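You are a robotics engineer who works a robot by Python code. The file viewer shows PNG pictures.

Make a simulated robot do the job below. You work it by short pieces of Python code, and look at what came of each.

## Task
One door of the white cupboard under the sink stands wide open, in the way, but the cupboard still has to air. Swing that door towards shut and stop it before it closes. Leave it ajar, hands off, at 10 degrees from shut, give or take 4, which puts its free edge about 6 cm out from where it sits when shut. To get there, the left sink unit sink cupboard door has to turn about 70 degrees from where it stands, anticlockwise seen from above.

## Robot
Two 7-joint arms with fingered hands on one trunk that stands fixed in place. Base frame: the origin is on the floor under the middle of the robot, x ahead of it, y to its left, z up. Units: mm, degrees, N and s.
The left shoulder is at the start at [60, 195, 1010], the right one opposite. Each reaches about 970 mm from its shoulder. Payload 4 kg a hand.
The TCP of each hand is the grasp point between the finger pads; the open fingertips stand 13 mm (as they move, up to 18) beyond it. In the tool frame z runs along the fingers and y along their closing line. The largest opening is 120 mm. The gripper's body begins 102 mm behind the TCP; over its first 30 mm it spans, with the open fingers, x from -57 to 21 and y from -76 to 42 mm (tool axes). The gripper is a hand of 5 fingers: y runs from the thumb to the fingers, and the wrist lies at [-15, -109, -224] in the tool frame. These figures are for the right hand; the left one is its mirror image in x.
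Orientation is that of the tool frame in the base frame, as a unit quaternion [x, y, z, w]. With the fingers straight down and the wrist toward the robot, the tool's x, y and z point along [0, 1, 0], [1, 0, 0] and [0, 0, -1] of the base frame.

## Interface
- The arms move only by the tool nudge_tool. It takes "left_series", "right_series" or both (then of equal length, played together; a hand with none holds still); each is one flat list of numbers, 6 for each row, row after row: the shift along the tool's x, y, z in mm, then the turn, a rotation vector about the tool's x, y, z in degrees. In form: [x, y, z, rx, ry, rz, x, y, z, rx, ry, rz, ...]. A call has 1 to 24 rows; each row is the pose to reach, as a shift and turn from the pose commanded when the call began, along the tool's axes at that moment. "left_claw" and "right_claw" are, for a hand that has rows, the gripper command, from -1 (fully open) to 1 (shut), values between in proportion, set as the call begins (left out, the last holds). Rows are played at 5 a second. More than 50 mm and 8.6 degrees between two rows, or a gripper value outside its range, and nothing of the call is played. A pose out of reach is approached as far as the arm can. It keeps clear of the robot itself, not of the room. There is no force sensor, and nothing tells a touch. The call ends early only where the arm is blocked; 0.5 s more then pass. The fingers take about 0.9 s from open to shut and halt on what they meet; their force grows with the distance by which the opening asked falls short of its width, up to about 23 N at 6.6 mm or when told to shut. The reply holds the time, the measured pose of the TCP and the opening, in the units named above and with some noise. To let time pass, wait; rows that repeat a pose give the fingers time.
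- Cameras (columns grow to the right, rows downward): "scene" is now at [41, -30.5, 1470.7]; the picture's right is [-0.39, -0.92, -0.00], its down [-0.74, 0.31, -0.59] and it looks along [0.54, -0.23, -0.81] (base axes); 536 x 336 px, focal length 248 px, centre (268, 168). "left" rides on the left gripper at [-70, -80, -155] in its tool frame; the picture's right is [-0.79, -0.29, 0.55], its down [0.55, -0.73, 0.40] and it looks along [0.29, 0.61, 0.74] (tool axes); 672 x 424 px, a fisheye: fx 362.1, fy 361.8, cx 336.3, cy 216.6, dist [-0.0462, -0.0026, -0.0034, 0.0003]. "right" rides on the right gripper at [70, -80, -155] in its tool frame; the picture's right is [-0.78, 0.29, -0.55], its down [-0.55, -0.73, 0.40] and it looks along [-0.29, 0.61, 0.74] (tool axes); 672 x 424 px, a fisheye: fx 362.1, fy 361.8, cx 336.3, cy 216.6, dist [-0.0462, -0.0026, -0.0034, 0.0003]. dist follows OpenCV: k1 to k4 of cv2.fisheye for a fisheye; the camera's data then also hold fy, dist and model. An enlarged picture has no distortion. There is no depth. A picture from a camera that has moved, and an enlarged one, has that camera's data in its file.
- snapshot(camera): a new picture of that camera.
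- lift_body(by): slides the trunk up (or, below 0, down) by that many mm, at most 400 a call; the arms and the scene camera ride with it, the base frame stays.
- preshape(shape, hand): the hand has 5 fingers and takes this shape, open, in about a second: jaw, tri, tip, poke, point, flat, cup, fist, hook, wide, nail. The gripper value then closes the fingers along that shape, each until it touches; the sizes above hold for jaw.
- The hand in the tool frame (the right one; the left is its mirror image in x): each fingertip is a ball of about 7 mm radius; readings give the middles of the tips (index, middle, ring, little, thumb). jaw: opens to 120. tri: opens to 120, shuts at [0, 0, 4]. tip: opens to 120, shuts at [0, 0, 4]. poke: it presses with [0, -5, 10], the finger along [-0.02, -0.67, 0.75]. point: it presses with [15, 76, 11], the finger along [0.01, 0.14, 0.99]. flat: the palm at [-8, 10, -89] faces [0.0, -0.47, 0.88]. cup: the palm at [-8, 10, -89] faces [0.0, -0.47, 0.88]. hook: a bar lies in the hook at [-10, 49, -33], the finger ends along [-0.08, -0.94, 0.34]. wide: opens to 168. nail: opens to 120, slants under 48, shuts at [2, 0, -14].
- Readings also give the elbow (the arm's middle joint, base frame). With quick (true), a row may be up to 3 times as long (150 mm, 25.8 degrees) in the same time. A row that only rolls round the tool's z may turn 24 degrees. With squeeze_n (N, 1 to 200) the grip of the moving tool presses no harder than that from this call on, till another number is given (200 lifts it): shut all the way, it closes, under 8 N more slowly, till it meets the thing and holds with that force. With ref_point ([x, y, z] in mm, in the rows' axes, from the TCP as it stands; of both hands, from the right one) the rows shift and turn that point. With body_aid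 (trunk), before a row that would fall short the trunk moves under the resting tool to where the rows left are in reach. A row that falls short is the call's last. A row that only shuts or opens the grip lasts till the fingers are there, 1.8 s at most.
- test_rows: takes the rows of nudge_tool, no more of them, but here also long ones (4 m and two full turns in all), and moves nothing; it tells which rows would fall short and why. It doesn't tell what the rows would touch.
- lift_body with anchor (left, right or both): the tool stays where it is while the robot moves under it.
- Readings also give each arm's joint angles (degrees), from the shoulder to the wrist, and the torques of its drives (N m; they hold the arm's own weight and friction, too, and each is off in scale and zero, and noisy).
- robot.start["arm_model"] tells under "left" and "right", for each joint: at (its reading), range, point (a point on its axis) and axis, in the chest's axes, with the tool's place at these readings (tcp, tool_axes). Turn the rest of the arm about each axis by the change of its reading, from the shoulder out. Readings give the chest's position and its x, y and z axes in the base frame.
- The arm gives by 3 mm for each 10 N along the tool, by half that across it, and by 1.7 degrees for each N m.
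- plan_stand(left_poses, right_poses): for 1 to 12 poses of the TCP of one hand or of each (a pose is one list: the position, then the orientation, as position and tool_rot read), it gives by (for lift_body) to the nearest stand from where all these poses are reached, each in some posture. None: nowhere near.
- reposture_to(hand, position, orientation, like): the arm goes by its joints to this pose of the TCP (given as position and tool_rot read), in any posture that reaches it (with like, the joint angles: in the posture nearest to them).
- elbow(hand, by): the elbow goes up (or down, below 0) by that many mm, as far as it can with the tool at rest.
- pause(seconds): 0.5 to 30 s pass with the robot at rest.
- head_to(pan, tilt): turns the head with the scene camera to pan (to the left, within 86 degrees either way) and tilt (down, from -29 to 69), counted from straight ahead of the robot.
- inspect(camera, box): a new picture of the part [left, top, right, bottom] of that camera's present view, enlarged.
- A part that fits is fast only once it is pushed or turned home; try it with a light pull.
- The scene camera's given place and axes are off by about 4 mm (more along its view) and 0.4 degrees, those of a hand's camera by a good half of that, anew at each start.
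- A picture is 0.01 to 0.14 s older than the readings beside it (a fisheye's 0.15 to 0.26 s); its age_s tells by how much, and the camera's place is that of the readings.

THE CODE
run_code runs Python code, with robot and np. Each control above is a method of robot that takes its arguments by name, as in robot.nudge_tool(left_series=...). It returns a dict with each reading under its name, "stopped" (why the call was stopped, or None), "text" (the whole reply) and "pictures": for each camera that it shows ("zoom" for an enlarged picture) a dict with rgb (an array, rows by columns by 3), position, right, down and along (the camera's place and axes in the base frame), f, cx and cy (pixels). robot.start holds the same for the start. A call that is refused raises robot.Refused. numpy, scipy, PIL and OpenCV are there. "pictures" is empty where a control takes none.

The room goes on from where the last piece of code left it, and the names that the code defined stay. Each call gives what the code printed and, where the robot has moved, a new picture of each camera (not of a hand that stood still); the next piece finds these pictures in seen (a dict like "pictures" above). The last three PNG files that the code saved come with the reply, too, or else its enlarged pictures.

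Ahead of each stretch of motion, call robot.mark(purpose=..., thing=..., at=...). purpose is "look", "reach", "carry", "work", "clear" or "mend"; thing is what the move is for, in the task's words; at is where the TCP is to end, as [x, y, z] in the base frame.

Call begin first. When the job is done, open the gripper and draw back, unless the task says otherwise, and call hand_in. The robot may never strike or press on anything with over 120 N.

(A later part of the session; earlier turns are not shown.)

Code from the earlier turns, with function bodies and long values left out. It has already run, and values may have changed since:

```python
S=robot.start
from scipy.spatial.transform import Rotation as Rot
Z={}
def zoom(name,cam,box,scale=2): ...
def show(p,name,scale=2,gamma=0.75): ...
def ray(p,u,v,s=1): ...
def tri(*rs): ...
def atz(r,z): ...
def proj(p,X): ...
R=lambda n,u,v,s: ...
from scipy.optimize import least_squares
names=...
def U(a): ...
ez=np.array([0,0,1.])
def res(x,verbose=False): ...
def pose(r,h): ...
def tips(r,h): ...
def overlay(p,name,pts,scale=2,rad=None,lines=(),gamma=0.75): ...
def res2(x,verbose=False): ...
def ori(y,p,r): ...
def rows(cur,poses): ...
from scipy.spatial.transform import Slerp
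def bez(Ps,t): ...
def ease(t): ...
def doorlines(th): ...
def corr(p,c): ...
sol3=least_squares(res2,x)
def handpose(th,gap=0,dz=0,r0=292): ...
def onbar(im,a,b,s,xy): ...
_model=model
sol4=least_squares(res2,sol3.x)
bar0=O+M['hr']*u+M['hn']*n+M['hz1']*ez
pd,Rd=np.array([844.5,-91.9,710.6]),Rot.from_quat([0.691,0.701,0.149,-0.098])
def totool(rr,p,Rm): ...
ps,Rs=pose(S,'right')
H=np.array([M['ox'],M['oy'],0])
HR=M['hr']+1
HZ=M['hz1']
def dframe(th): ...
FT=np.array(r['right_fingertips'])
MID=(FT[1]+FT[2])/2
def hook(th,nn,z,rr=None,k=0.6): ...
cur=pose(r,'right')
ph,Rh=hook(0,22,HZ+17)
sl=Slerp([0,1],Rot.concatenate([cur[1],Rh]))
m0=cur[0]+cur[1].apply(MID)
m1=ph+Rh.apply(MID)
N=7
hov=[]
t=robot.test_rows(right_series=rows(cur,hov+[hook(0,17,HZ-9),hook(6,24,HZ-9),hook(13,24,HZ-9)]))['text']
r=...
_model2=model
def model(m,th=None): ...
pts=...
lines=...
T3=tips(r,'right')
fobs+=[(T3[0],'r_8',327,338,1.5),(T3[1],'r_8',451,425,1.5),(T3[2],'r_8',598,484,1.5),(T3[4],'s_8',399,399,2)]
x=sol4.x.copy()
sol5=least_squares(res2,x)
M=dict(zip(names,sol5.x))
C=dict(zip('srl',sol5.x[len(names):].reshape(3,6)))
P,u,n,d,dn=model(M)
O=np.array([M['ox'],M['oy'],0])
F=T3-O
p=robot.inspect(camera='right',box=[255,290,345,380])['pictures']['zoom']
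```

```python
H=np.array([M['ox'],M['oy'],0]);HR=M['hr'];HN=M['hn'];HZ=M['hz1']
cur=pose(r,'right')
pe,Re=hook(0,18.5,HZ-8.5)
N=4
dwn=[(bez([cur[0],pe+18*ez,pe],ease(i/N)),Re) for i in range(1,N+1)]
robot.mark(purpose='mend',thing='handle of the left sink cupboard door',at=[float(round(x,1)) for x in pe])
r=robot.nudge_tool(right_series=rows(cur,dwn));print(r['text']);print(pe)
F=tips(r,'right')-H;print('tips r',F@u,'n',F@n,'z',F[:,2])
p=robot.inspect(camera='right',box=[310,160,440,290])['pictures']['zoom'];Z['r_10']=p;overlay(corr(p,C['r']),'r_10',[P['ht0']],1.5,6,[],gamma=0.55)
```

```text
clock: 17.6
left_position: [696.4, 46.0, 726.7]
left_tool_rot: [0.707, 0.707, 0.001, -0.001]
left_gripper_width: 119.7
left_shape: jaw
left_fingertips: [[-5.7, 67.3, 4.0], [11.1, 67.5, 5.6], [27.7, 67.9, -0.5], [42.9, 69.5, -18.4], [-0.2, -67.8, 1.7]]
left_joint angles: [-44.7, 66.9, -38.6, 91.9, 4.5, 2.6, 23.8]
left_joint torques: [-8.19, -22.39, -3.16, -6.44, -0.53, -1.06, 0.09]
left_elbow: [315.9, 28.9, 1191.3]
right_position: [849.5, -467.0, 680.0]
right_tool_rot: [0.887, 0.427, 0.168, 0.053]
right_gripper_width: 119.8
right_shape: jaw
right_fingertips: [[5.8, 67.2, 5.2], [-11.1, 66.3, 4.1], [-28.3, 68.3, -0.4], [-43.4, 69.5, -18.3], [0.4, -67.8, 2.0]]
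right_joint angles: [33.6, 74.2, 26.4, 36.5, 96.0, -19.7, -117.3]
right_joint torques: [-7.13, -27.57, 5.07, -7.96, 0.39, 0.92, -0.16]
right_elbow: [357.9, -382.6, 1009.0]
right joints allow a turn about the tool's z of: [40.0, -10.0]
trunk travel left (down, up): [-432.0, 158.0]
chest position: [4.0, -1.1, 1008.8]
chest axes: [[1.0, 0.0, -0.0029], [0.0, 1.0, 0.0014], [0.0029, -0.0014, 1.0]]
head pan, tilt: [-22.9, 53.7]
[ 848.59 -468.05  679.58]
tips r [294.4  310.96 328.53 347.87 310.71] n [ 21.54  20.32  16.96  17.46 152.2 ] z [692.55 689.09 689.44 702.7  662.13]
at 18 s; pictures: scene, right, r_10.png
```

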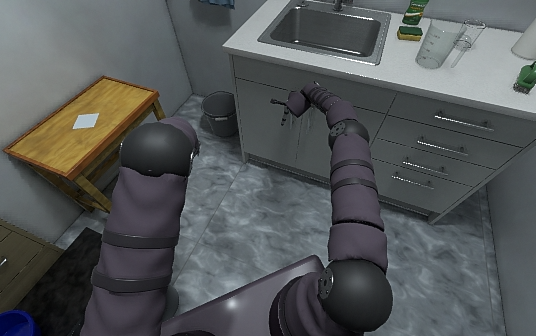

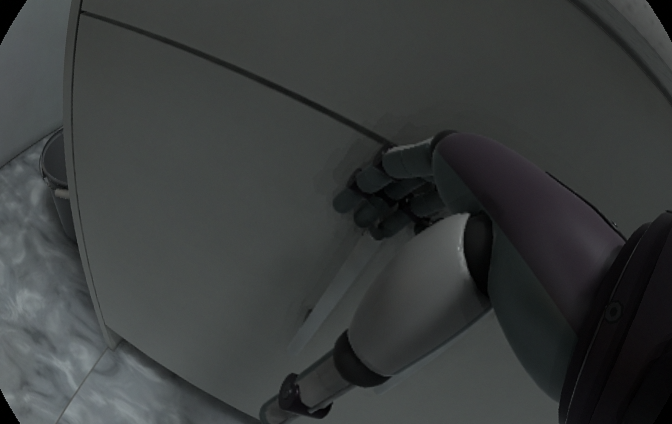

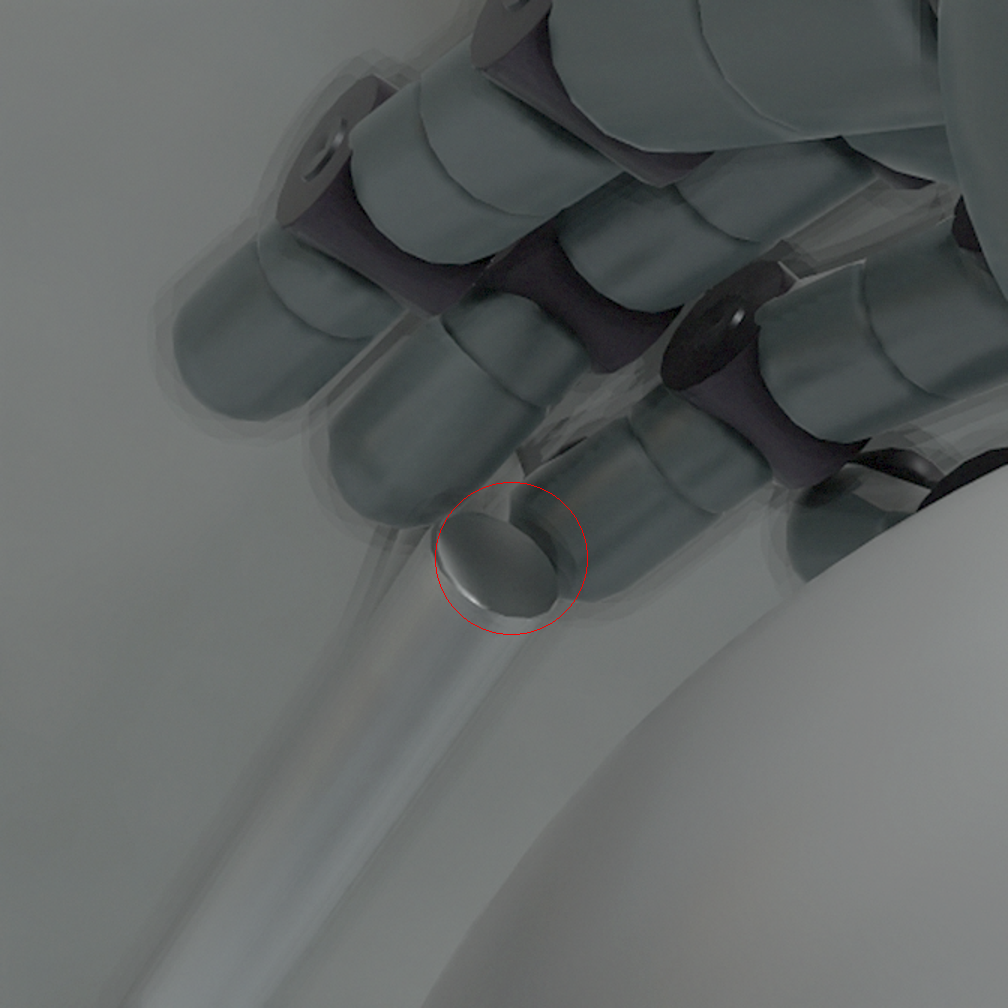

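```python
cur=pose(r,'right')
N=15;pull=[]
for i in range(1,N+1):
    s=ease(i/N)*(7+11.8*HR*np.pi/180)
    pull.append(hook(max(0,s-7)/HR*180/np.pi,18.5+min(s,7),HZ-8.5))
robot.mark(purpose='mend',thing='left sink cupboard door',at=[float(round(x,1)) for x in pull[-1][0]])
r=robot.nudge_tool(right_series=rows(cur,pull));print(r['text']);print(pull[-1][0])
d,dn=dframe(11.8);F=tips(r,'right')-H;print('tips r',F@d,'n',F@dn,'z',F[:,2])
p=robot.inspect(camera='right',box=[310,160,440,290])['pictures']['zoom'];Z['r_11']=p;overlay(corr(p,C['r']),'r_11',[model(M,11.8)[0]['ht']],1.5,6,[],gamma=0.55)
p=robot.inspect(camera='scene',box=[225,70,325,185])['pictures']['zoom'];Z['s_11']=p;overlay(corr(p,C['s']),'s_11',[],2,7,doorlines(11.8))
```

```text
clock: 20.9
left_position: [696.5, 46.0, 726.7]
left_tool_rot: [0.707, 0.707, 0.001, -0.001]
left_gripper_width: 119.7
left_shape: jaw
left_fingertips: [[-5.7, 67.3, 4.0], [11.1, 67.5, 5.6], [27.7, 67.9, -0.5], [42.9, 69.5, -18.4], [-0.2, -67.8, 1.7]]
left_joint angles: [-44.7, 66.9, -38.6, 91.9, 4.5, 2.6, 23.8]
left_joint torques: [-8.1, -22.9, -3.18, -5.75, -0.62, -1.25, 0.2]
left_elbow: [313.6, 26.0, 1189.6]
right_position: [810.8, -403.7, 680.2]
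right_tool_rot: [0.909, 0.376, 0.165, 0.064]
right_gripper_width: 119.8
right_shape: jaw
right_fingertips: [[5.8, 67.2, 5.2], [-11.1, 66.3, 4.1], [-28.3, 68.3, -0.4], [-43.4, 69.5, -18.3], [0.9, -66.4, 0.5]]
right_joint angles: [22.8, 64.1, 13.0, 59.1, 70.0, -28.7, -68.6]
right_joint torques: [-7.01, -25.51, 4.48, -8.89, -0.34, -0.04, -0.15]
right_elbow: [368.4, -351.3, 1078.4]
right joints allow a turn about the tool's z of: [60.0, -100.0]
trunk travel left (down, up): [-432.0, 158.0]
chest position: [4.0, -0.9, 1008.8]
chest axes: [[1.0, 0.0, -0.0029], [0.0, 1.0, 0.0012], [0.0029, -0.0012, 1.0]]
head pan, tilt: [-22.9, 53.7]
[ 813.39 -404.29  679.58]
tips r [297.3  313.68 330.86 350.16 325.35] n [ 32.61  29.86  24.9   23.65 160.16] z [692.96 689.52 689.88 703.14 663.98]
at 21 s; pictures: scene, right, r_11.png, s_11.png
```

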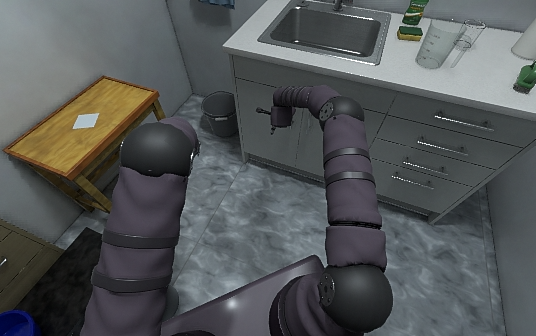

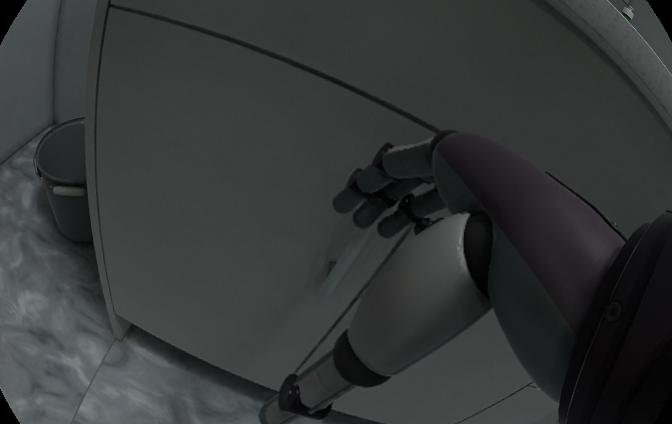

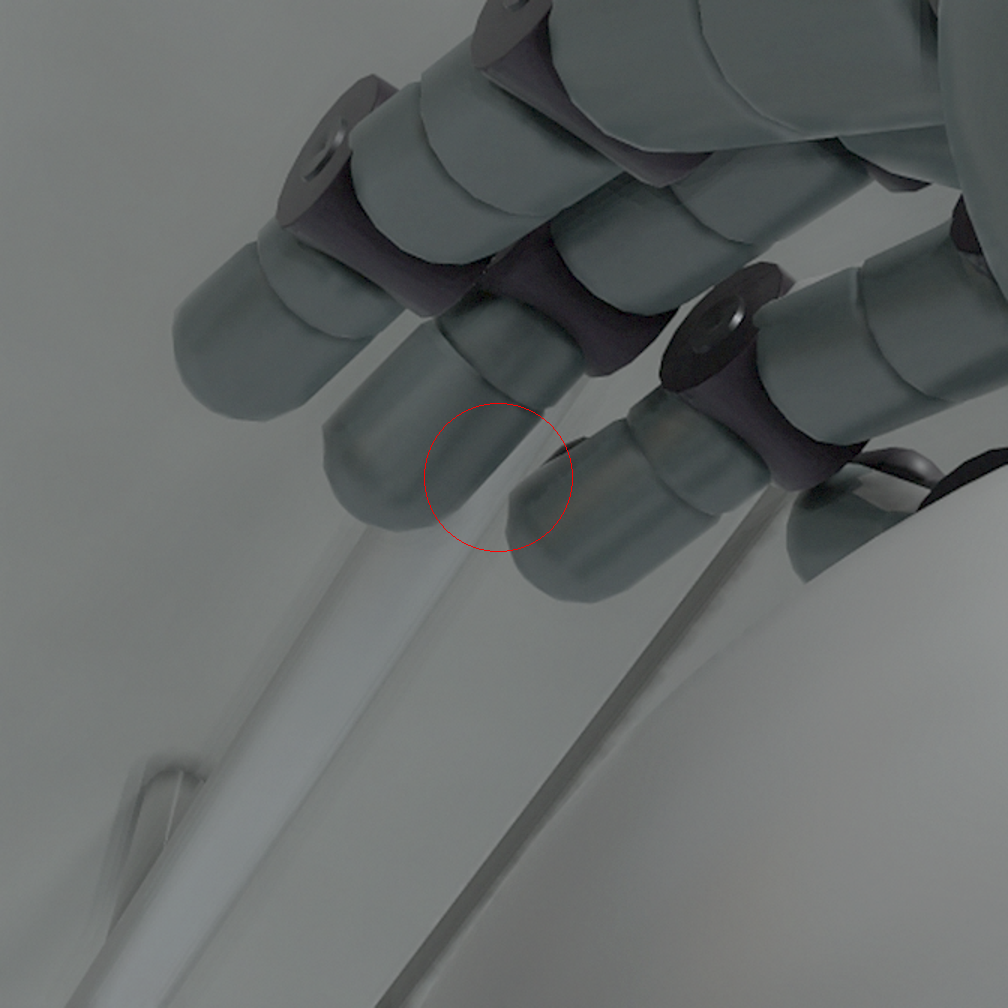

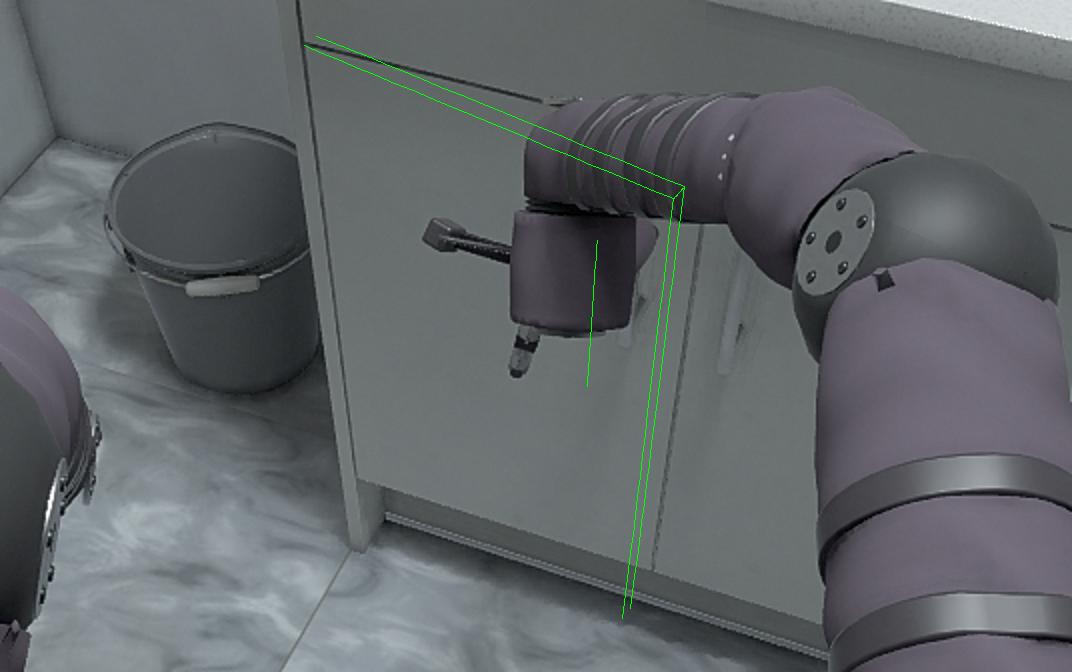

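```python
# door angle at the first stop, from the saved zoom, against the finger's place then
def ang_from(im,a,b,s,z):
    X=atz(ray(corr(Z[im],C[im[0]]),a,b,s),z)-H
    return np.degrees(np.arctan2(X@n,X@u)),np.hypot(X@n,X@u)
show(Z['s_4'],'s_4_plain',2)
for pp,q in(([796.3,-330.1,688.5],[0.809,0.541,0.227,0.044]),([840.9,-414.4,687.9],[0.829,0.498,0.241,0.081])):
    F=np.array(pp)+Rot.from_quat(q).apply(FT)-H
    print('finger-touch angle',np.degrees(np.arctan2(F@n,F@u)-np.arcsin(8/np.hypot(F@n,F@u)))[:4])
print('door at stop',ang_from('s_4',561,580,2,M['zbot']),ang_from('s_4',519,379,2,M['hz0']),'handle lead',np.degrees(np.arctan2(HN,HR)))
def grasp(th,psi,beta,z,nn=30,pron=True):
    d,dn=dframe(th);a=psi-th
    tz=U(a)*np.cos(np.radians(beta))-ez*np.sin(np.radians(beta));ty=U(a+90) if pron else U(a-90)
    Rm=Rot.from_matrix(np.array([np.cross(ty,tz),ty,tz]).T)
    return H+HR*d+HN*dn+(HN-nn)*U(a)+z*ez,Rm
cur=pose(r,'right')
for pron,psi,beta,z in((True,-45,20,615),(True,-45,28,620),(True,-38,20,615),(False,-30,15,635),(False,-25,25,640)):
    ps_=[grasp(0,psi,beta,z,nn,pron) for nn in(85,30)]+[grasp(12,psi+6,beta,z,30,pron)]
    print(pron,psi,beta,'turn',np.degrees((cur[1].inv()*ps_[0][1]).magnitude()))
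    print(robot.plan_stand(right_poses=[list(map(float,p))+list(map(float,Rm.as_quat())) for p,Rm in ps_])['text'])
    print(robot.test_rows(right_series=rows(cur,ps_))['text'])
```

```text
finger-touch angle [34.9  32.14 29.12 26.61]
finger-touch angle [13.66 11.98 10.07  9.16]
door at stop (np.float64(27.417984769591786), np.float64(365.83570455046436)) (np.float64(33.69447438475178), np.float64(319.71375563804907)) handle lead 6.791709484920464
True -45 20 turn 110.8488160132548
by: -300.0
every row is in reach
right fingertips at the last pose, as now bent (base frame): [[898.0, -421.0, 607.0], [902.0, -426.0, 623.0], [903.0, -426.0, 641.0], [897.0, -416.0, 661.0], [793.0, -504.0, 614.0]]
True -45 28 turn 107.0928397612158
by: -200.0
every row is in reach
right fingertips at the last pose, as now bent (base frame): [[898.0, -420.0, 612.0], [903.0, -427.0, 627.0], [905.0, -429.0, 645.0], [901.0, -421.0, 666.0], [793.0, -504.0, 619.0]]
True -38 20 turn 114.93010993855019
by: -300.0
every row is in reach
right fingertips at the last pose, as now bent (base frame): [[894.0, -414.0, 607.0], [898.0, -418.0, 623.0], [899.0, -418.0, 641.0], [891.0, -409.0, 661.0], [799.0, -510.0, 614.0]]
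False -30 15 turn 86.75278539767716
by: None
right hand would fall short: row 1, 2, 3 (row 1: the arm is stretched; short by 6.0 mm and 5.0 degrees; the last pose is in reach with the trunk moved by -100.0 mm; with body_aid the robot looks for a place from which the rows are in reach)
right fingertips at the last pose, as now bent (base frame): [[812.0, -518.0, 639.0], [808.0, -515.0, 623.0], [800.0, -511.0, 608.0], [782.0, -499.0, 598.0], [886.0, -406.0, 634.0]]
False -25 25 turn 78.53026921132428
by: None
right hand would fall short: row 2, 3 (row 2: the arm is stretched; short by 43.0 mm and 0.0 degrees; the last pose is in reach with the trunk moved by -50.0 mm; with body_aid the robot looks for a place from which the rows are in reach)
right fingertips at the last pose, as now bent (base frame): [[818.0, -520.0, 643.0], [812.0, -517.0, 628.0], [801.0, -511.0, 614.0], [781.0, -501.0, 608.0], [882.0, -402.0, 639.0]]
at 21 s; pictures: scene, s_4_plain.png
```

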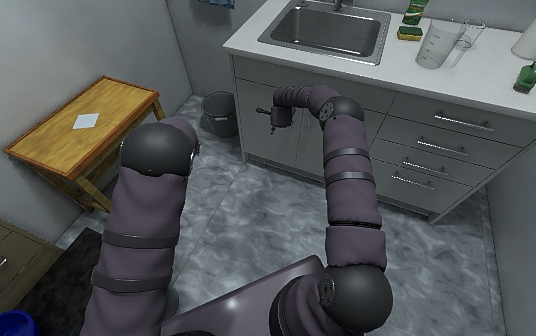

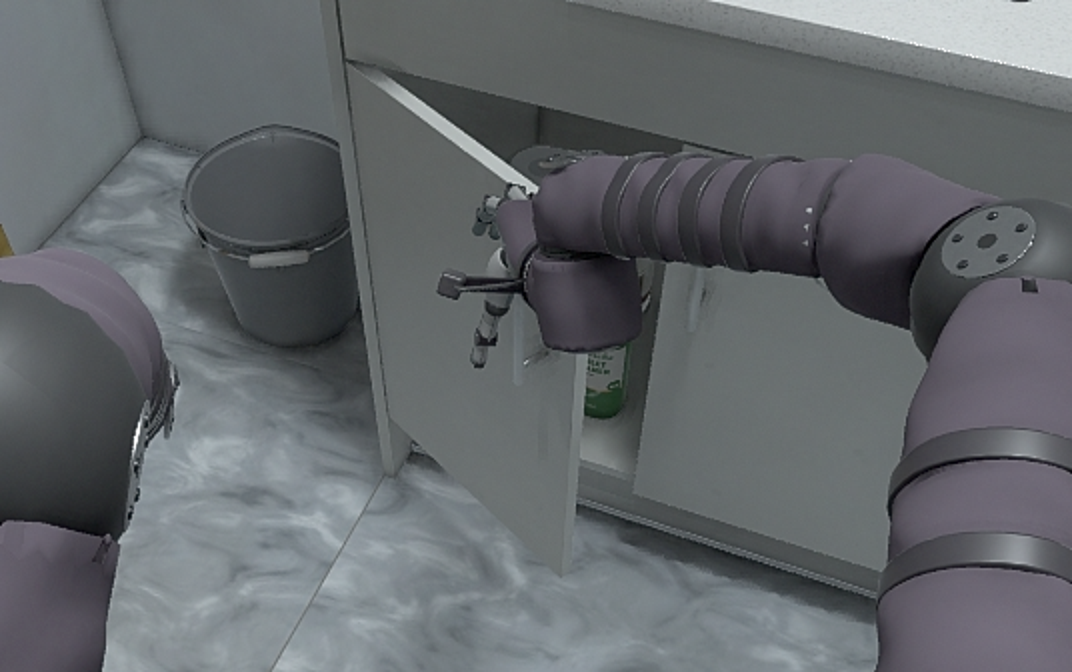

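```python
pg,Rg=grasp(0,-45,20,610,30.5)
robot.mark(purpose='mend',thing='handle of the left sink cupboard door',at=[float(round(x,1)) for x in pg])
r=robot.lift_body(by=-110);print(r['text'])
cur=pose(r,'right')
def trap(t,a=0.2):
    t=min(max(t,0),1);v=1/(1-a)
    return v*t*t/(2*a) if t<a else (1-v*(1-t)**2/(2*a) if t>1-a else v*(t-a/2))
sl=Slerp([0,1],Rot.concatenate([cur[1],Rg]))
N=24;app=[]
for i in range(1,N+1):
    app.append((bez([cur[0],pg+150*n-10*ez,pg+105*n,pg],ease(i/N)),sl(trap(i/19))))
HP=np.array([[x,y,z] for x in(-50,14) for y,z in((87,-45),(75,12),(45,18),(-45,15),(-75,8))])
for p,Rm in app[1::2]:
    F=p+Rm.apply(HP)-H;print(p,'nearest n of hand',round((F@n).min()),'tcp r,n',round((p-H)@u),round((p-H)@n))
print(robot.test_rows(right_series=rows(cur,app))['text'])
```

```text
clock: 22.8
left_position: [697.0, 45.7, 618.3]
left_tool_rot: [0.707, 0.707, 0.001, -0.001]
left_gripper_width: 119.7
left_shape: jaw
left_fingertips: [[-5.7, 67.3, 4.0], [11.1, 67.5, 5.6], [27.7, 67.9, -0.5], [42.9, 69.5, -18.4], [-0.2, -67.8, 1.7]]
left_joint angles: [-44.9, 66.7, -38.6, 92.1, 4.0, 2.6, 24.3]
left_joint torques: [-8.77, -22.51, -2.95, -6.64, -0.4, -0.98, 0.12]
left_elbow: [311.5, 25.4, 1081.9]
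right_position: [812.9, -403.9, 570.5]
right_tool_rot: [0.909, 0.377, 0.166, 0.065]
right_gripper_width: 119.8
right_shape: jaw
right_fingertips: [[5.8, 67.2, 5.2], [-11.1, 66.3, 4.1], [-28.3, 68.3, -0.4], [-43.4, 69.5, -18.3], [0.9, -66.4, 0.5]]
right_joint angles: [21.9, 63.9, 11.2, 58.9, 71.3, -28.0, -68.4]
right_joint torques: [-7.16, -25.14, 4.43, -9.3, -0.28, 0.11, -0.23]
right_elbow: [371.5, -345.9, 973.2]
trunk travel left (down, up): [-322.0, 268.0]
chest position: [2.2, -1.5, 897.5]
chest axes: [[1.0, 0.0, -0.0028], [0.0, 1.0, 0.0012], [0.0028, -0.0012, 1.0]]
head pan, tilt: [-22.9, 53.7]
[ 810.64 -404.35  572.22] nearest n of hand 80 tcp r,n 290 159
[ 805.24 -405.88  576.74] nearest n of hand 78 tcp r,n 294 161
[ 799.42 -409.09  582.94] nearest n of hand 79 tcp r,n 301 163
[ 795.95 -414.68  589.68] nearest n of hand 80 tcp r,n 307 162
[ 796.94 -423.3   596.02] nearest n of hand 80 tcp r,n 313 155
[ 803.4  -435.23  601.31] nearest n of hand 77 tcp r,n 317 142
[ 815.11 -450.25  605.25] nearest n of hand 71 tcp r,n 319 123
[ 830.68 -467.43  607.82] nearest n of hand 59 tcp r,n 320 100
[ 847.82 -485.14  609.23] nearest n of hand 40 tcp r,n 321 75
[ 863.64 -501.06  609.83] nearest n of hand 19 tcp r,n 321 53
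[ 875.12 -512.52  609.99] nearest n of hand 3 tcp r,n 321 37
[ 879.46 -516.84  610.  ] nearest n of hand -4 tcp r,n 321 31
every row is in reach
right fingertips at the last pose, as now bent (base frame): [[928.0, -472.0, 602.0], [932.0, -476.0, 618.0], [933.0, -476.0, 636.0], [926.0, -467.0, 656.0], [831.0, -565.0, 609.0]]
at 23 s; pictures: scene, right, left
```

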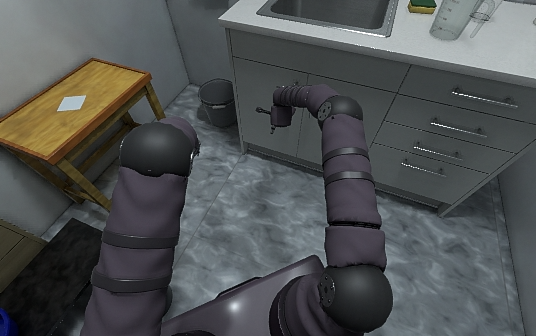

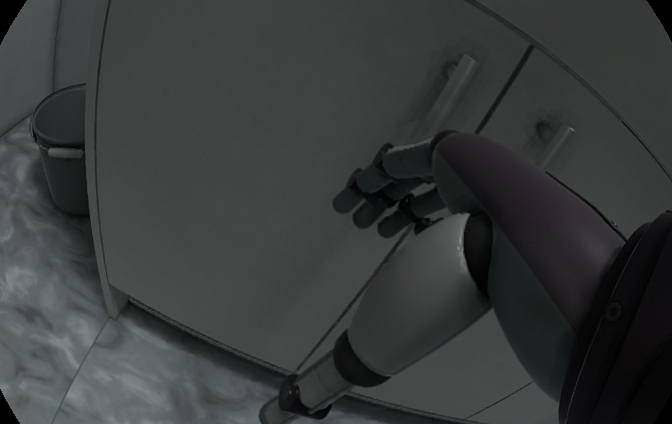

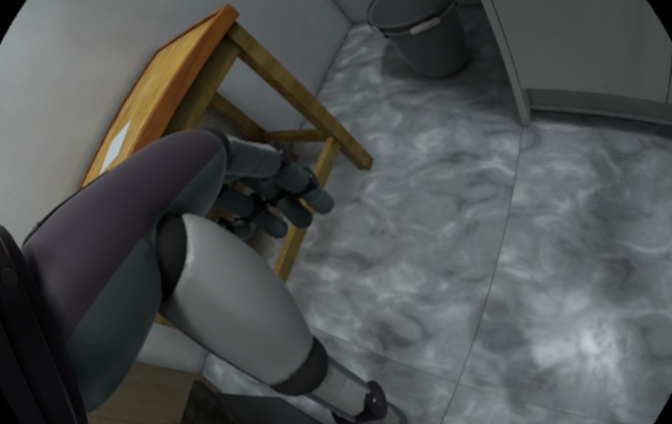

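```python
pg,Rg=grasp(0,-45,20,610,33)
app=[(bez([cur[0],pg+130*n-10*ez,pg+105*n,pg],ease(i/N)),sl(trap(i/19))) for i in range(1,N+1)]
robot.mark(purpose='mend',thing='handle of the left sink cupboard door',at=[float(round(x,1)) for x in pg])
r=robot.nudge_tool(right_series=rows(cur,app),right_claw=0.1);print(r['text']);print(pg)
F=tips(r,'right')-H;print('tips r',F@u,'n',F@n,'z',F[:,2])
P=model(M,0)[0]
p=robot.inspect(camera='right',box=[200,130,460,390])['pictures']['zoom'];Z['r_12']=p;overlay(corr(p,C['r']),'r_12',tips(r,'right'),1.5,7,doorlines(0),gamma=0.6)
p=robot.inspect(camera='scene',box=[255,60,335,140])['pictures']['zoom'];Z['s_12']=p;overlay(corr(p,C['s']),'s_12',tips(r,'right'),2,7,doorlines(0))
```

```text
clock: 28.0
left_position: [696.3, 45.2, 618.1]
left_tool_rot: [0.707, 0.707, 0.001, -0.001]
left_gripper_width: 119.7
left_shape: jaw
left_fingertips: [[-5.7, 67.3, 4.0], [11.1, 67.5, 5.6], [27.7, 67.9, -0.5], [42.9, 69.5, -18.4], [-0.2, -67.8, 1.7]]
left_joint angles: [-44.8, 66.9, -38.6, 92.0, 4.1, 2.5, 24.3]
left_joint torques: [-8.2, -23.0, -2.95, -6.61, -0.6, -1.13, 0.28]
left_elbow: [312.8, 26.0, 1081.3]
right_position: [876.9, -515.4, 607.4]
right_tool_rot: [0.315, 0.756, -0.221, 0.529]
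right_gripper_width: 53.8
right_shape: jaw
right_fingertips: [[5.6, 34.2, 4.4], [-10.9, 34.2, 4.8], [-26.7, 34.7, -0.2], [-41.8, 37.9, -14.5], [-0.1, -34.3, 3.1]]
right_joint angles: [17.6, 73.6, -9.7, 55.9, -21.7, -29.8, -71.8]
right_joint torques: [-6.39, -26.58, 1.37, -10.72, -0.64, -1.26, -0.1]
right_elbow: [390.2, -322.7, 919.8]
right joints allow a turn about the tool's z of: [80.0, -70.0]
trunk travel left (down, up): [-322.0, 268.0]
chest position: [2.5, -0.1, 899.8]
chest axes: [[1.0, 0.0, -0.0029], [0.0, 1.0, 0.0012], [0.0029, -0.0012, 1.0]]
head pan, tilt: [-22.9, 53.7]
[ 877.69 -515.08  610.  ]
tips r [287.27 287.3  286.79 283.52 355.77] n [30.89 24.86 24.15 32.4  30.61] z [600.6  615.97 632.53 651.6  606.46]
at 28 s; pictures: scene, right, r_12.png, s_12.png
```

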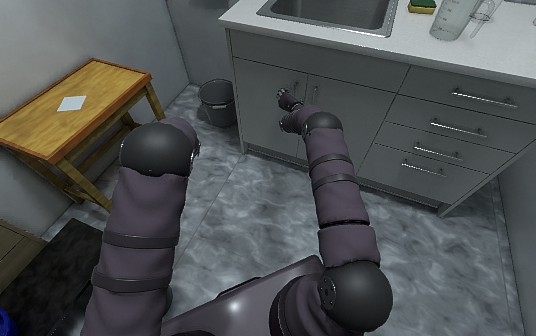

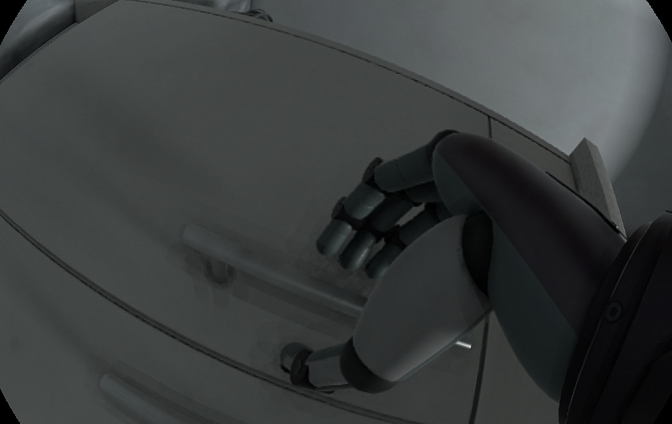

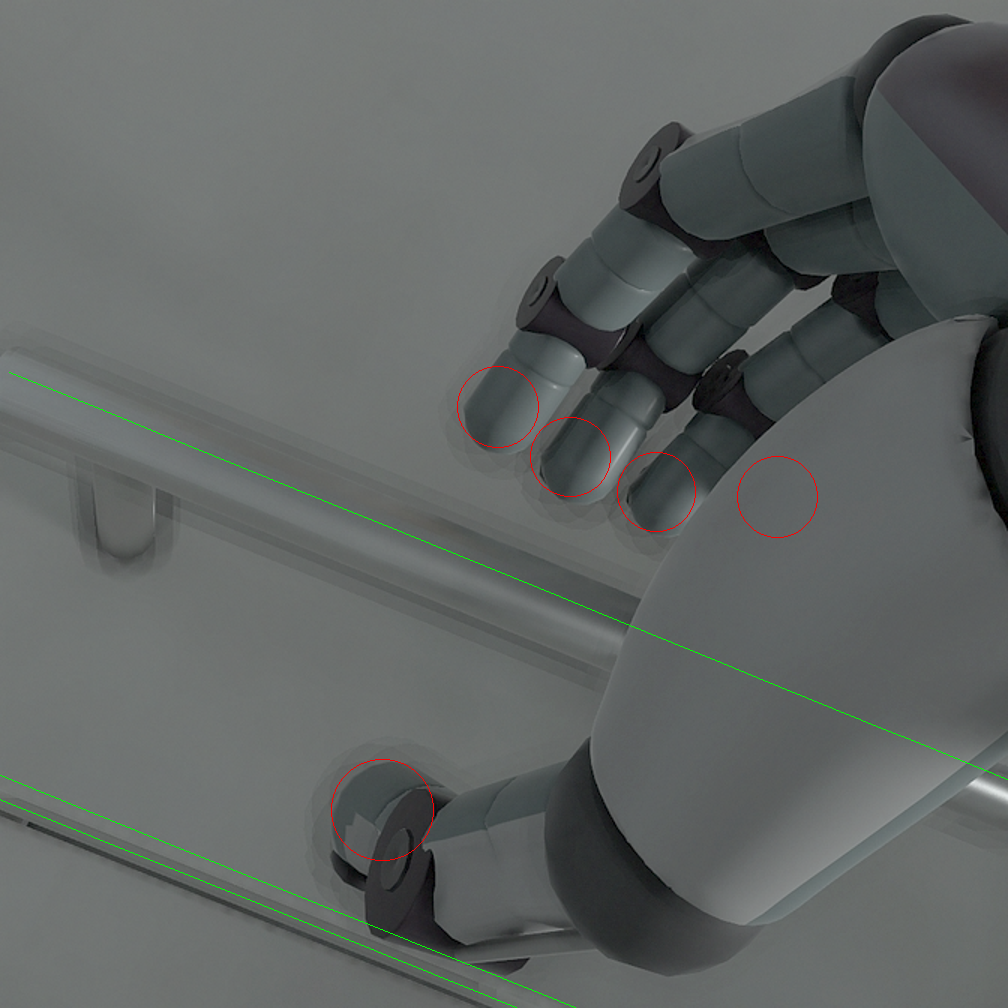

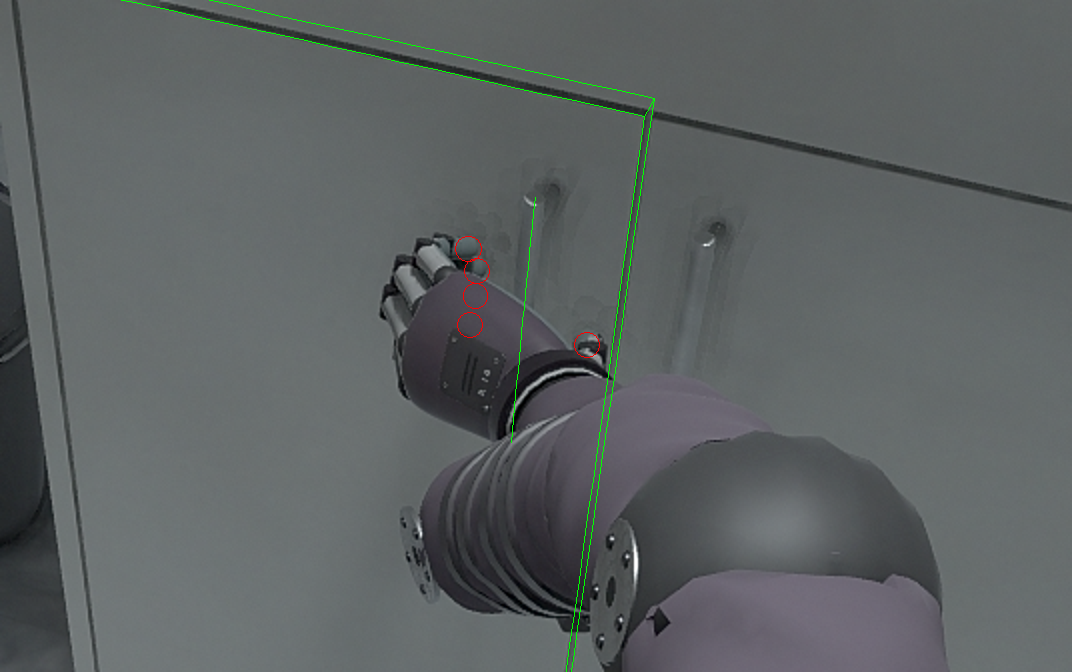

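```python
cur=pose(r,'right')
pc=cur[0]-4.5*n+((HR-(cur[0]-H)@u))*u
robot.mark(purpose='mend',thing='handle of the left sink cupboard door',at=[float(round(x,1)) for x in pc])
r=robot.nudge_tool(right_series=rows(cur,[(pc,cur[1])]*3),right_claw=1);print(r['text']);print(pc)
F=tips(r,'right')-H;print('tips r',F@u,'n',F@n,'z',F[:,2])
p=robot.inspect(camera='right',box=[200,160,440,400])['pictures']['zoom'];Z['r_13']=p;overlay(corr(p,C['r']),'r_13',tips(r,'right'),1.5,7,doorlines(0),gamma=0.6)
p=robot.inspect(camera='scene',box=[265,70,325,130])['pictures']['zoom'];Z['s_13']=p;overlay(corr(p,C['s']),'s_13',[],2,7,[])
```

```text
clock: 29.1
left_position: [696.3, 45.3, 618.1]
left_tool_rot: [0.707, 0.707, 0.001, -0.001]
left_gripper_width: 119.7
left_shape: jaw
left_fingertips: [[-5.7, 67.3, 4.0], [11.1, 67.5, 5.6], [27.7, 67.9, -0.5], [42.9, 69.5, -18.4], [-0.2, -67.8, 1.7]]
left_joint angles: [-44.8, 66.9, -38.6, 92.0, 4.1, 2.5, 24.3]
left_joint torques: [-8.06, -23.43, -3.47, -6.18, -0.51, -1.08, 0.26]
left_elbow: [312.8, 26.0, 1081.3]
right_position: [878.9, -517.9, 607.5]
right_tool_rot: [0.315, 0.756, -0.221, 0.529]
right_gripper_width: 29.1
right_shape: jaw
right_fingertips: [[6.3, 20.7, 3.7], [-11.1, 18.5, 5.3], [-27.2, 18.7, 0.3], [-42.5, 22.3, -15.2], [0.4, -24.2, 3.6]]
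right_joint angles: [18.0, 74.1, -9.5, 54.5, -22.6, -29.1, -71.1]
right_joint torques: [-7.21, -26.79, 0.8, -10.62, -0.55, -1.21, -0.16]
right_elbow: [386.9, -323.7, 918.3]
right joints allow a turn about the tool's z of: [80.0, -70.0]
trunk travel left (down, up): [-322.0, 268.0]
chest position: [2.5, -0.1, 899.8]
chest axes: [[1.0, 0.0, -0.0029], [0.0, 1.0, 0.0012], [0.0029, -0.0012, 1.0]]
head pan, tilt: [-22.9, 53.7]
[ 880.65 -518.01  607.4 ]
tips r [301.12 303.36 303.15 299.47 346.03] n [28.69 21.25 20.43 29.74 27.06] z [600.3  616.1  632.94 652.62 605.91]
at 30 s; pictures: scene, right, r_13.png, s_13.png
```

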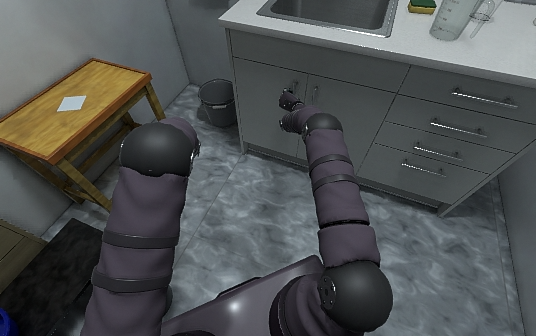

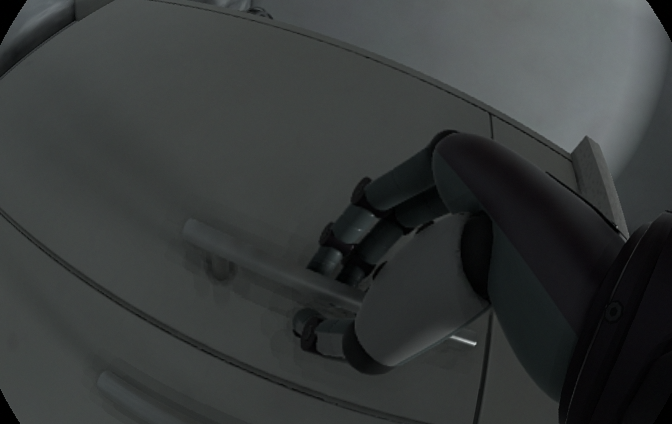

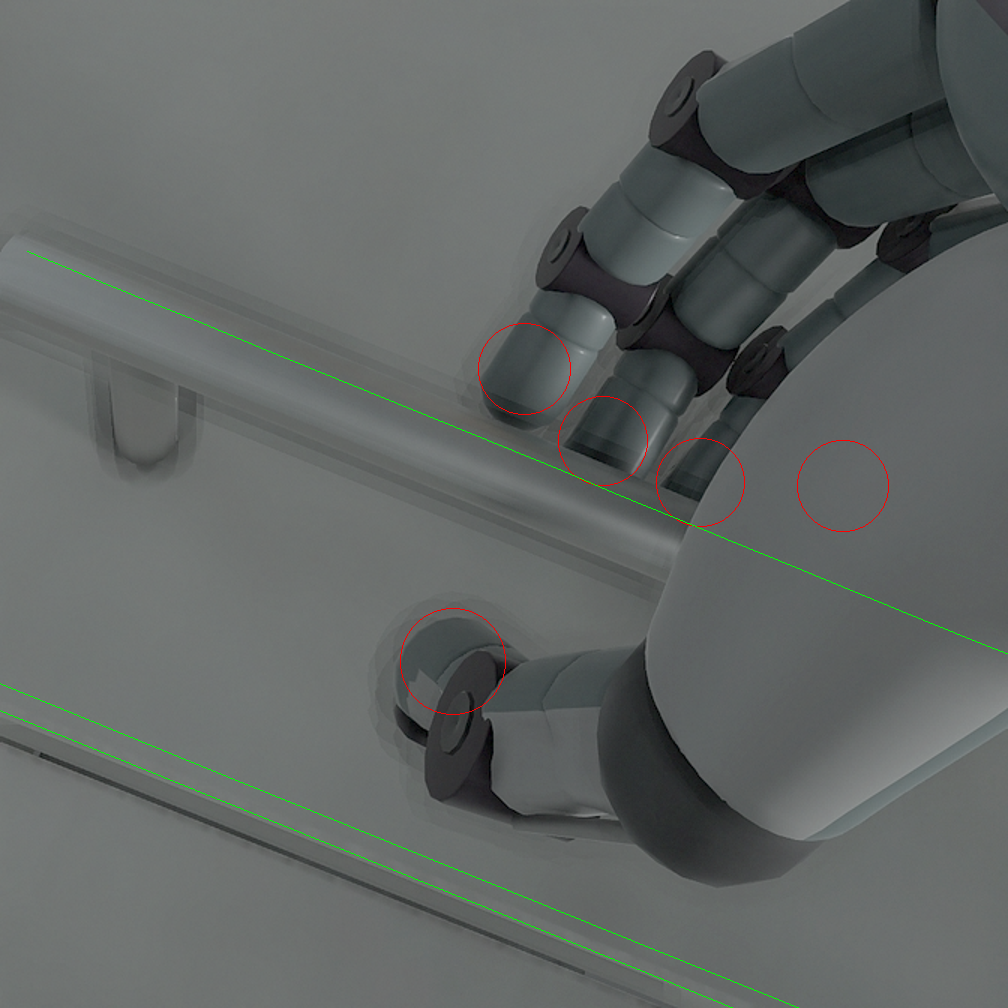

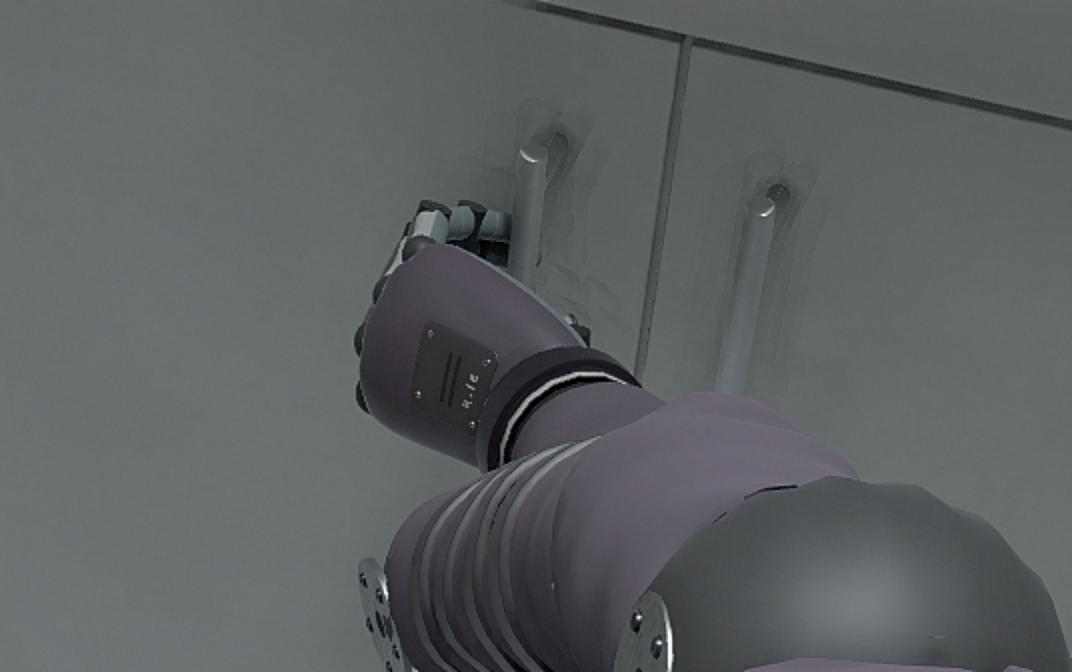

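```python
r=robot.pause(seconds=0.5);print(r['text'])
F=tips(r,'right')-H;print('tips r',F@u,'n',F@n,'z',F[:,2])
p=robot.inspect(camera='right',box=[200,160,440,400])['pictures']['zoom'];Z['r_14']=p;overlay(corr(p,C['r']),'r_14',tips(r,'right'),1.5,7,doorlines(0),gamma=0.6)
```

```text
clock: 30.4
left_position: [696.3, 45.2, 618.1]
left_tool_rot: [0.707, 0.707, 0.001, -0.001]
left_gripper_width: 119.7
left_shape: jaw
left_fingertips: [[-5.7, 67.3, 4.0], [11.1, 67.5, 5.6], [27.7, 67.9, -0.5], [42.9, 69.5, -18.4], [-0.2, -67.8, 1.7]]
left_joint angles: [-44.8, 66.9, -38.6, 92.0, 4.1, 2.5, 24.3]
left_joint torques: [-8.3, -22.56, -3.68, -6.29, -0.6, -1.11, 0.23]
left_elbow: [312.8, 26.0, 1081.3]
right_position: [879.1, -518.1, 607.6]
right_tool_rot: [0.315, 0.756, -0.221, 0.529]
right_gripper_width: 0.0
right_shape: jaw
right_fingertips: [[6.0, 7.2, 4.7], [-11.4, 2.9, 5.3], [-28.4, 2.9, 1.1], [-42.2, 10.8, -14.9], [-0.2, -5.8, 3.7]]
right_joint angles: [18.0, 74.2, -9.5, 54.4, -22.6, -29.1, -71.1]
right_joint torques: [-6.51, -26.25, 1.33, -10.54, -0.65, -1.21, -0.11]
right_elbow: [386.9, -323.7, 918.3]
trunk travel left (down, up): [-322.0, 268.0]
chest position: [2.6, -0.1, 899.8]
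chest axes: [[1.0, 0.0, -0.003], [0.0, 1.0, 0.0013], [0.003, -0.0013, 1.0]]
head pan, tilt: [-22.9, 53.7]
tips r [314.63 318.96 318.96 310.97 327.63] n [27.46 20.97 19.09 29.35 26.36] z [600.35 616.49 633.91 652.34 606.53]
at 30 s; pictures: scene, right, r_14.png
```

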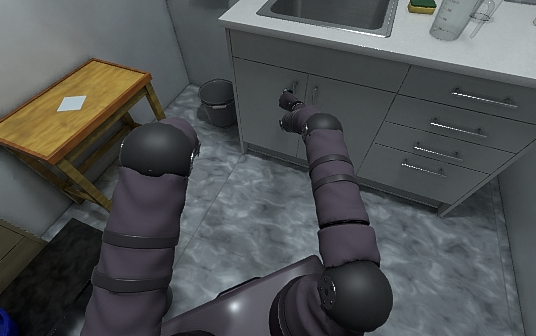

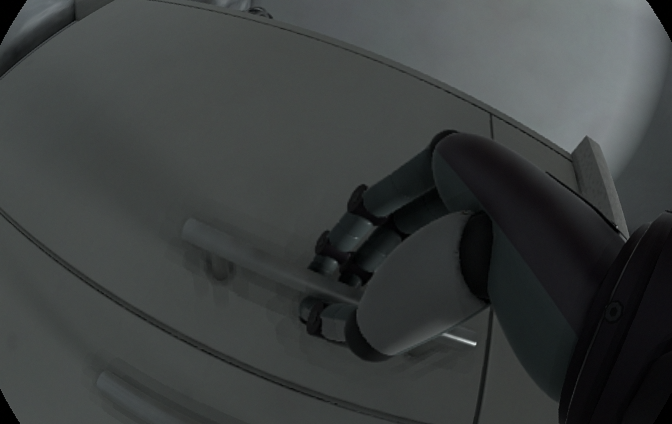

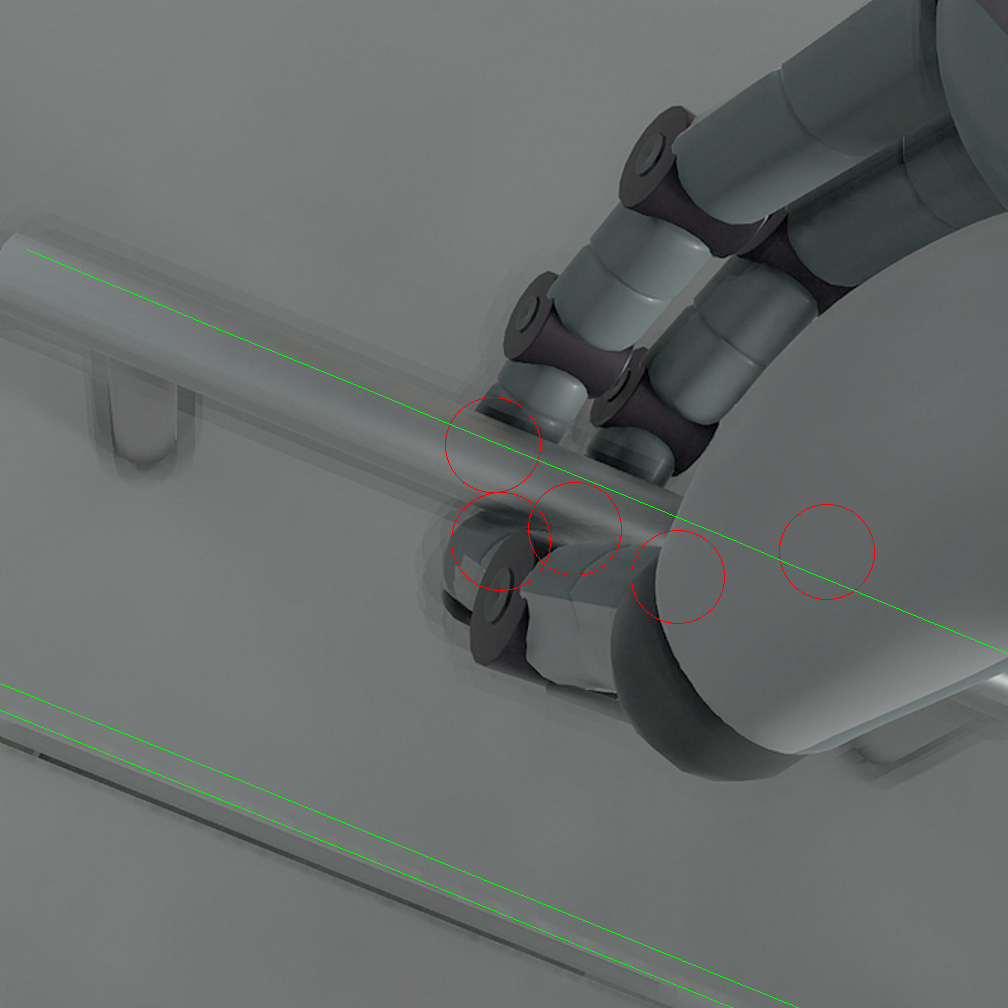

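```python
def swing(cur,a):
    Q=Rot.from_euler('z',-a,degrees=True); return H+Q.apply(cur[0]-H),Q*cur[1]
cur=pose(r,'right');held0=cur
N=15;pull=[swing(cur,12.2*ease(i/N)) for i in range(1,N+1)]
robot.mark(purpose='mend',thing='left sink cupboard door',at=[float(round(x,1)) for x in pull[-1][0]])
r=robot.nudge_tool(right_series=rows(cur,pull));print(r['text']);print(pull[-1][0])
p=robot.inspect(camera='right',box=[200,160,440,400])['pictures']['zoom'];Z['r_15']=p;overlay(corr(p,C['r']),'r_15',tips(r,'right'),1.5,7,doorlines(12),gamma=0.6)
p=robot.inspect(camera='scene',box=[222,50,332,175])['pictures']['zoom'];Z['s_15']=p;overlay(corr(p,C['s']),'s_15',[],2,7,doorlines(12))
```

```text
clock: 34.0
left_position: [696.2, 45.7, 618.1]
left_tool_rot: [0.707, 0.707, 0.001, -0.001]
left_gripper_width: 119.7
left_shape: jaw
left_fingertips: [[-5.7, 67.3, 4.0], [11.1, 67.5, 5.6], [27.7, 67.9, -0.5], [42.9, 69.5, -18.4], [-0.2, -67.8, 1.7]]
left_joint angles: [-44.8, 66.7, -38.6, 92.1, 4.1, 2.6, 24.2]
left_joint torques: [-7.9, -23.44, -3.46, -6.01, -0.55, -1.12, 0.16]
left_elbow: [312.5, 29.7, 1076.9]
right_position: [842.1, -459.6, 609.3]
right_tool_rot: [0.394, 0.719, -0.274, 0.503]
right_gripper_width: 0.0
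right_shape: jaw
right_fingertips: [[6.8, 6.8, 3.9], [-10.9, -0.1, 2.8], [-27.6, 0.2, -0.5], [-42.9, 4.6, -15.0], [0.4, 2.6, 0.4]]
right_joint angles: [4.1, 71.2, -17.9, 65.4, 16.8, -35.0, -91.9]
right_joint torques: [-7.72, -25.1, -0.68, -10.32, -0.68, -1.1, -0.22]
right_elbow: [403.3, -258.0, 964.1]
right joints allow a turn about the tool's z of: [90.0, -80.0]
trunk travel left (down, up): [-322.0, 268.0]
chest position: [3.1, -0.8, 898.7]
chest axes: [[1.0, 0.0, -0.0029], [0.0, 1.0, 0.001], [0.0029, -0.001, 1.0]]
head pan, tilt: [-22.9, 53.7]
[ 840.99 -460.96  607.6 ]
at 34 s; pictures: scene, right, r_15.png, s_15.png
```

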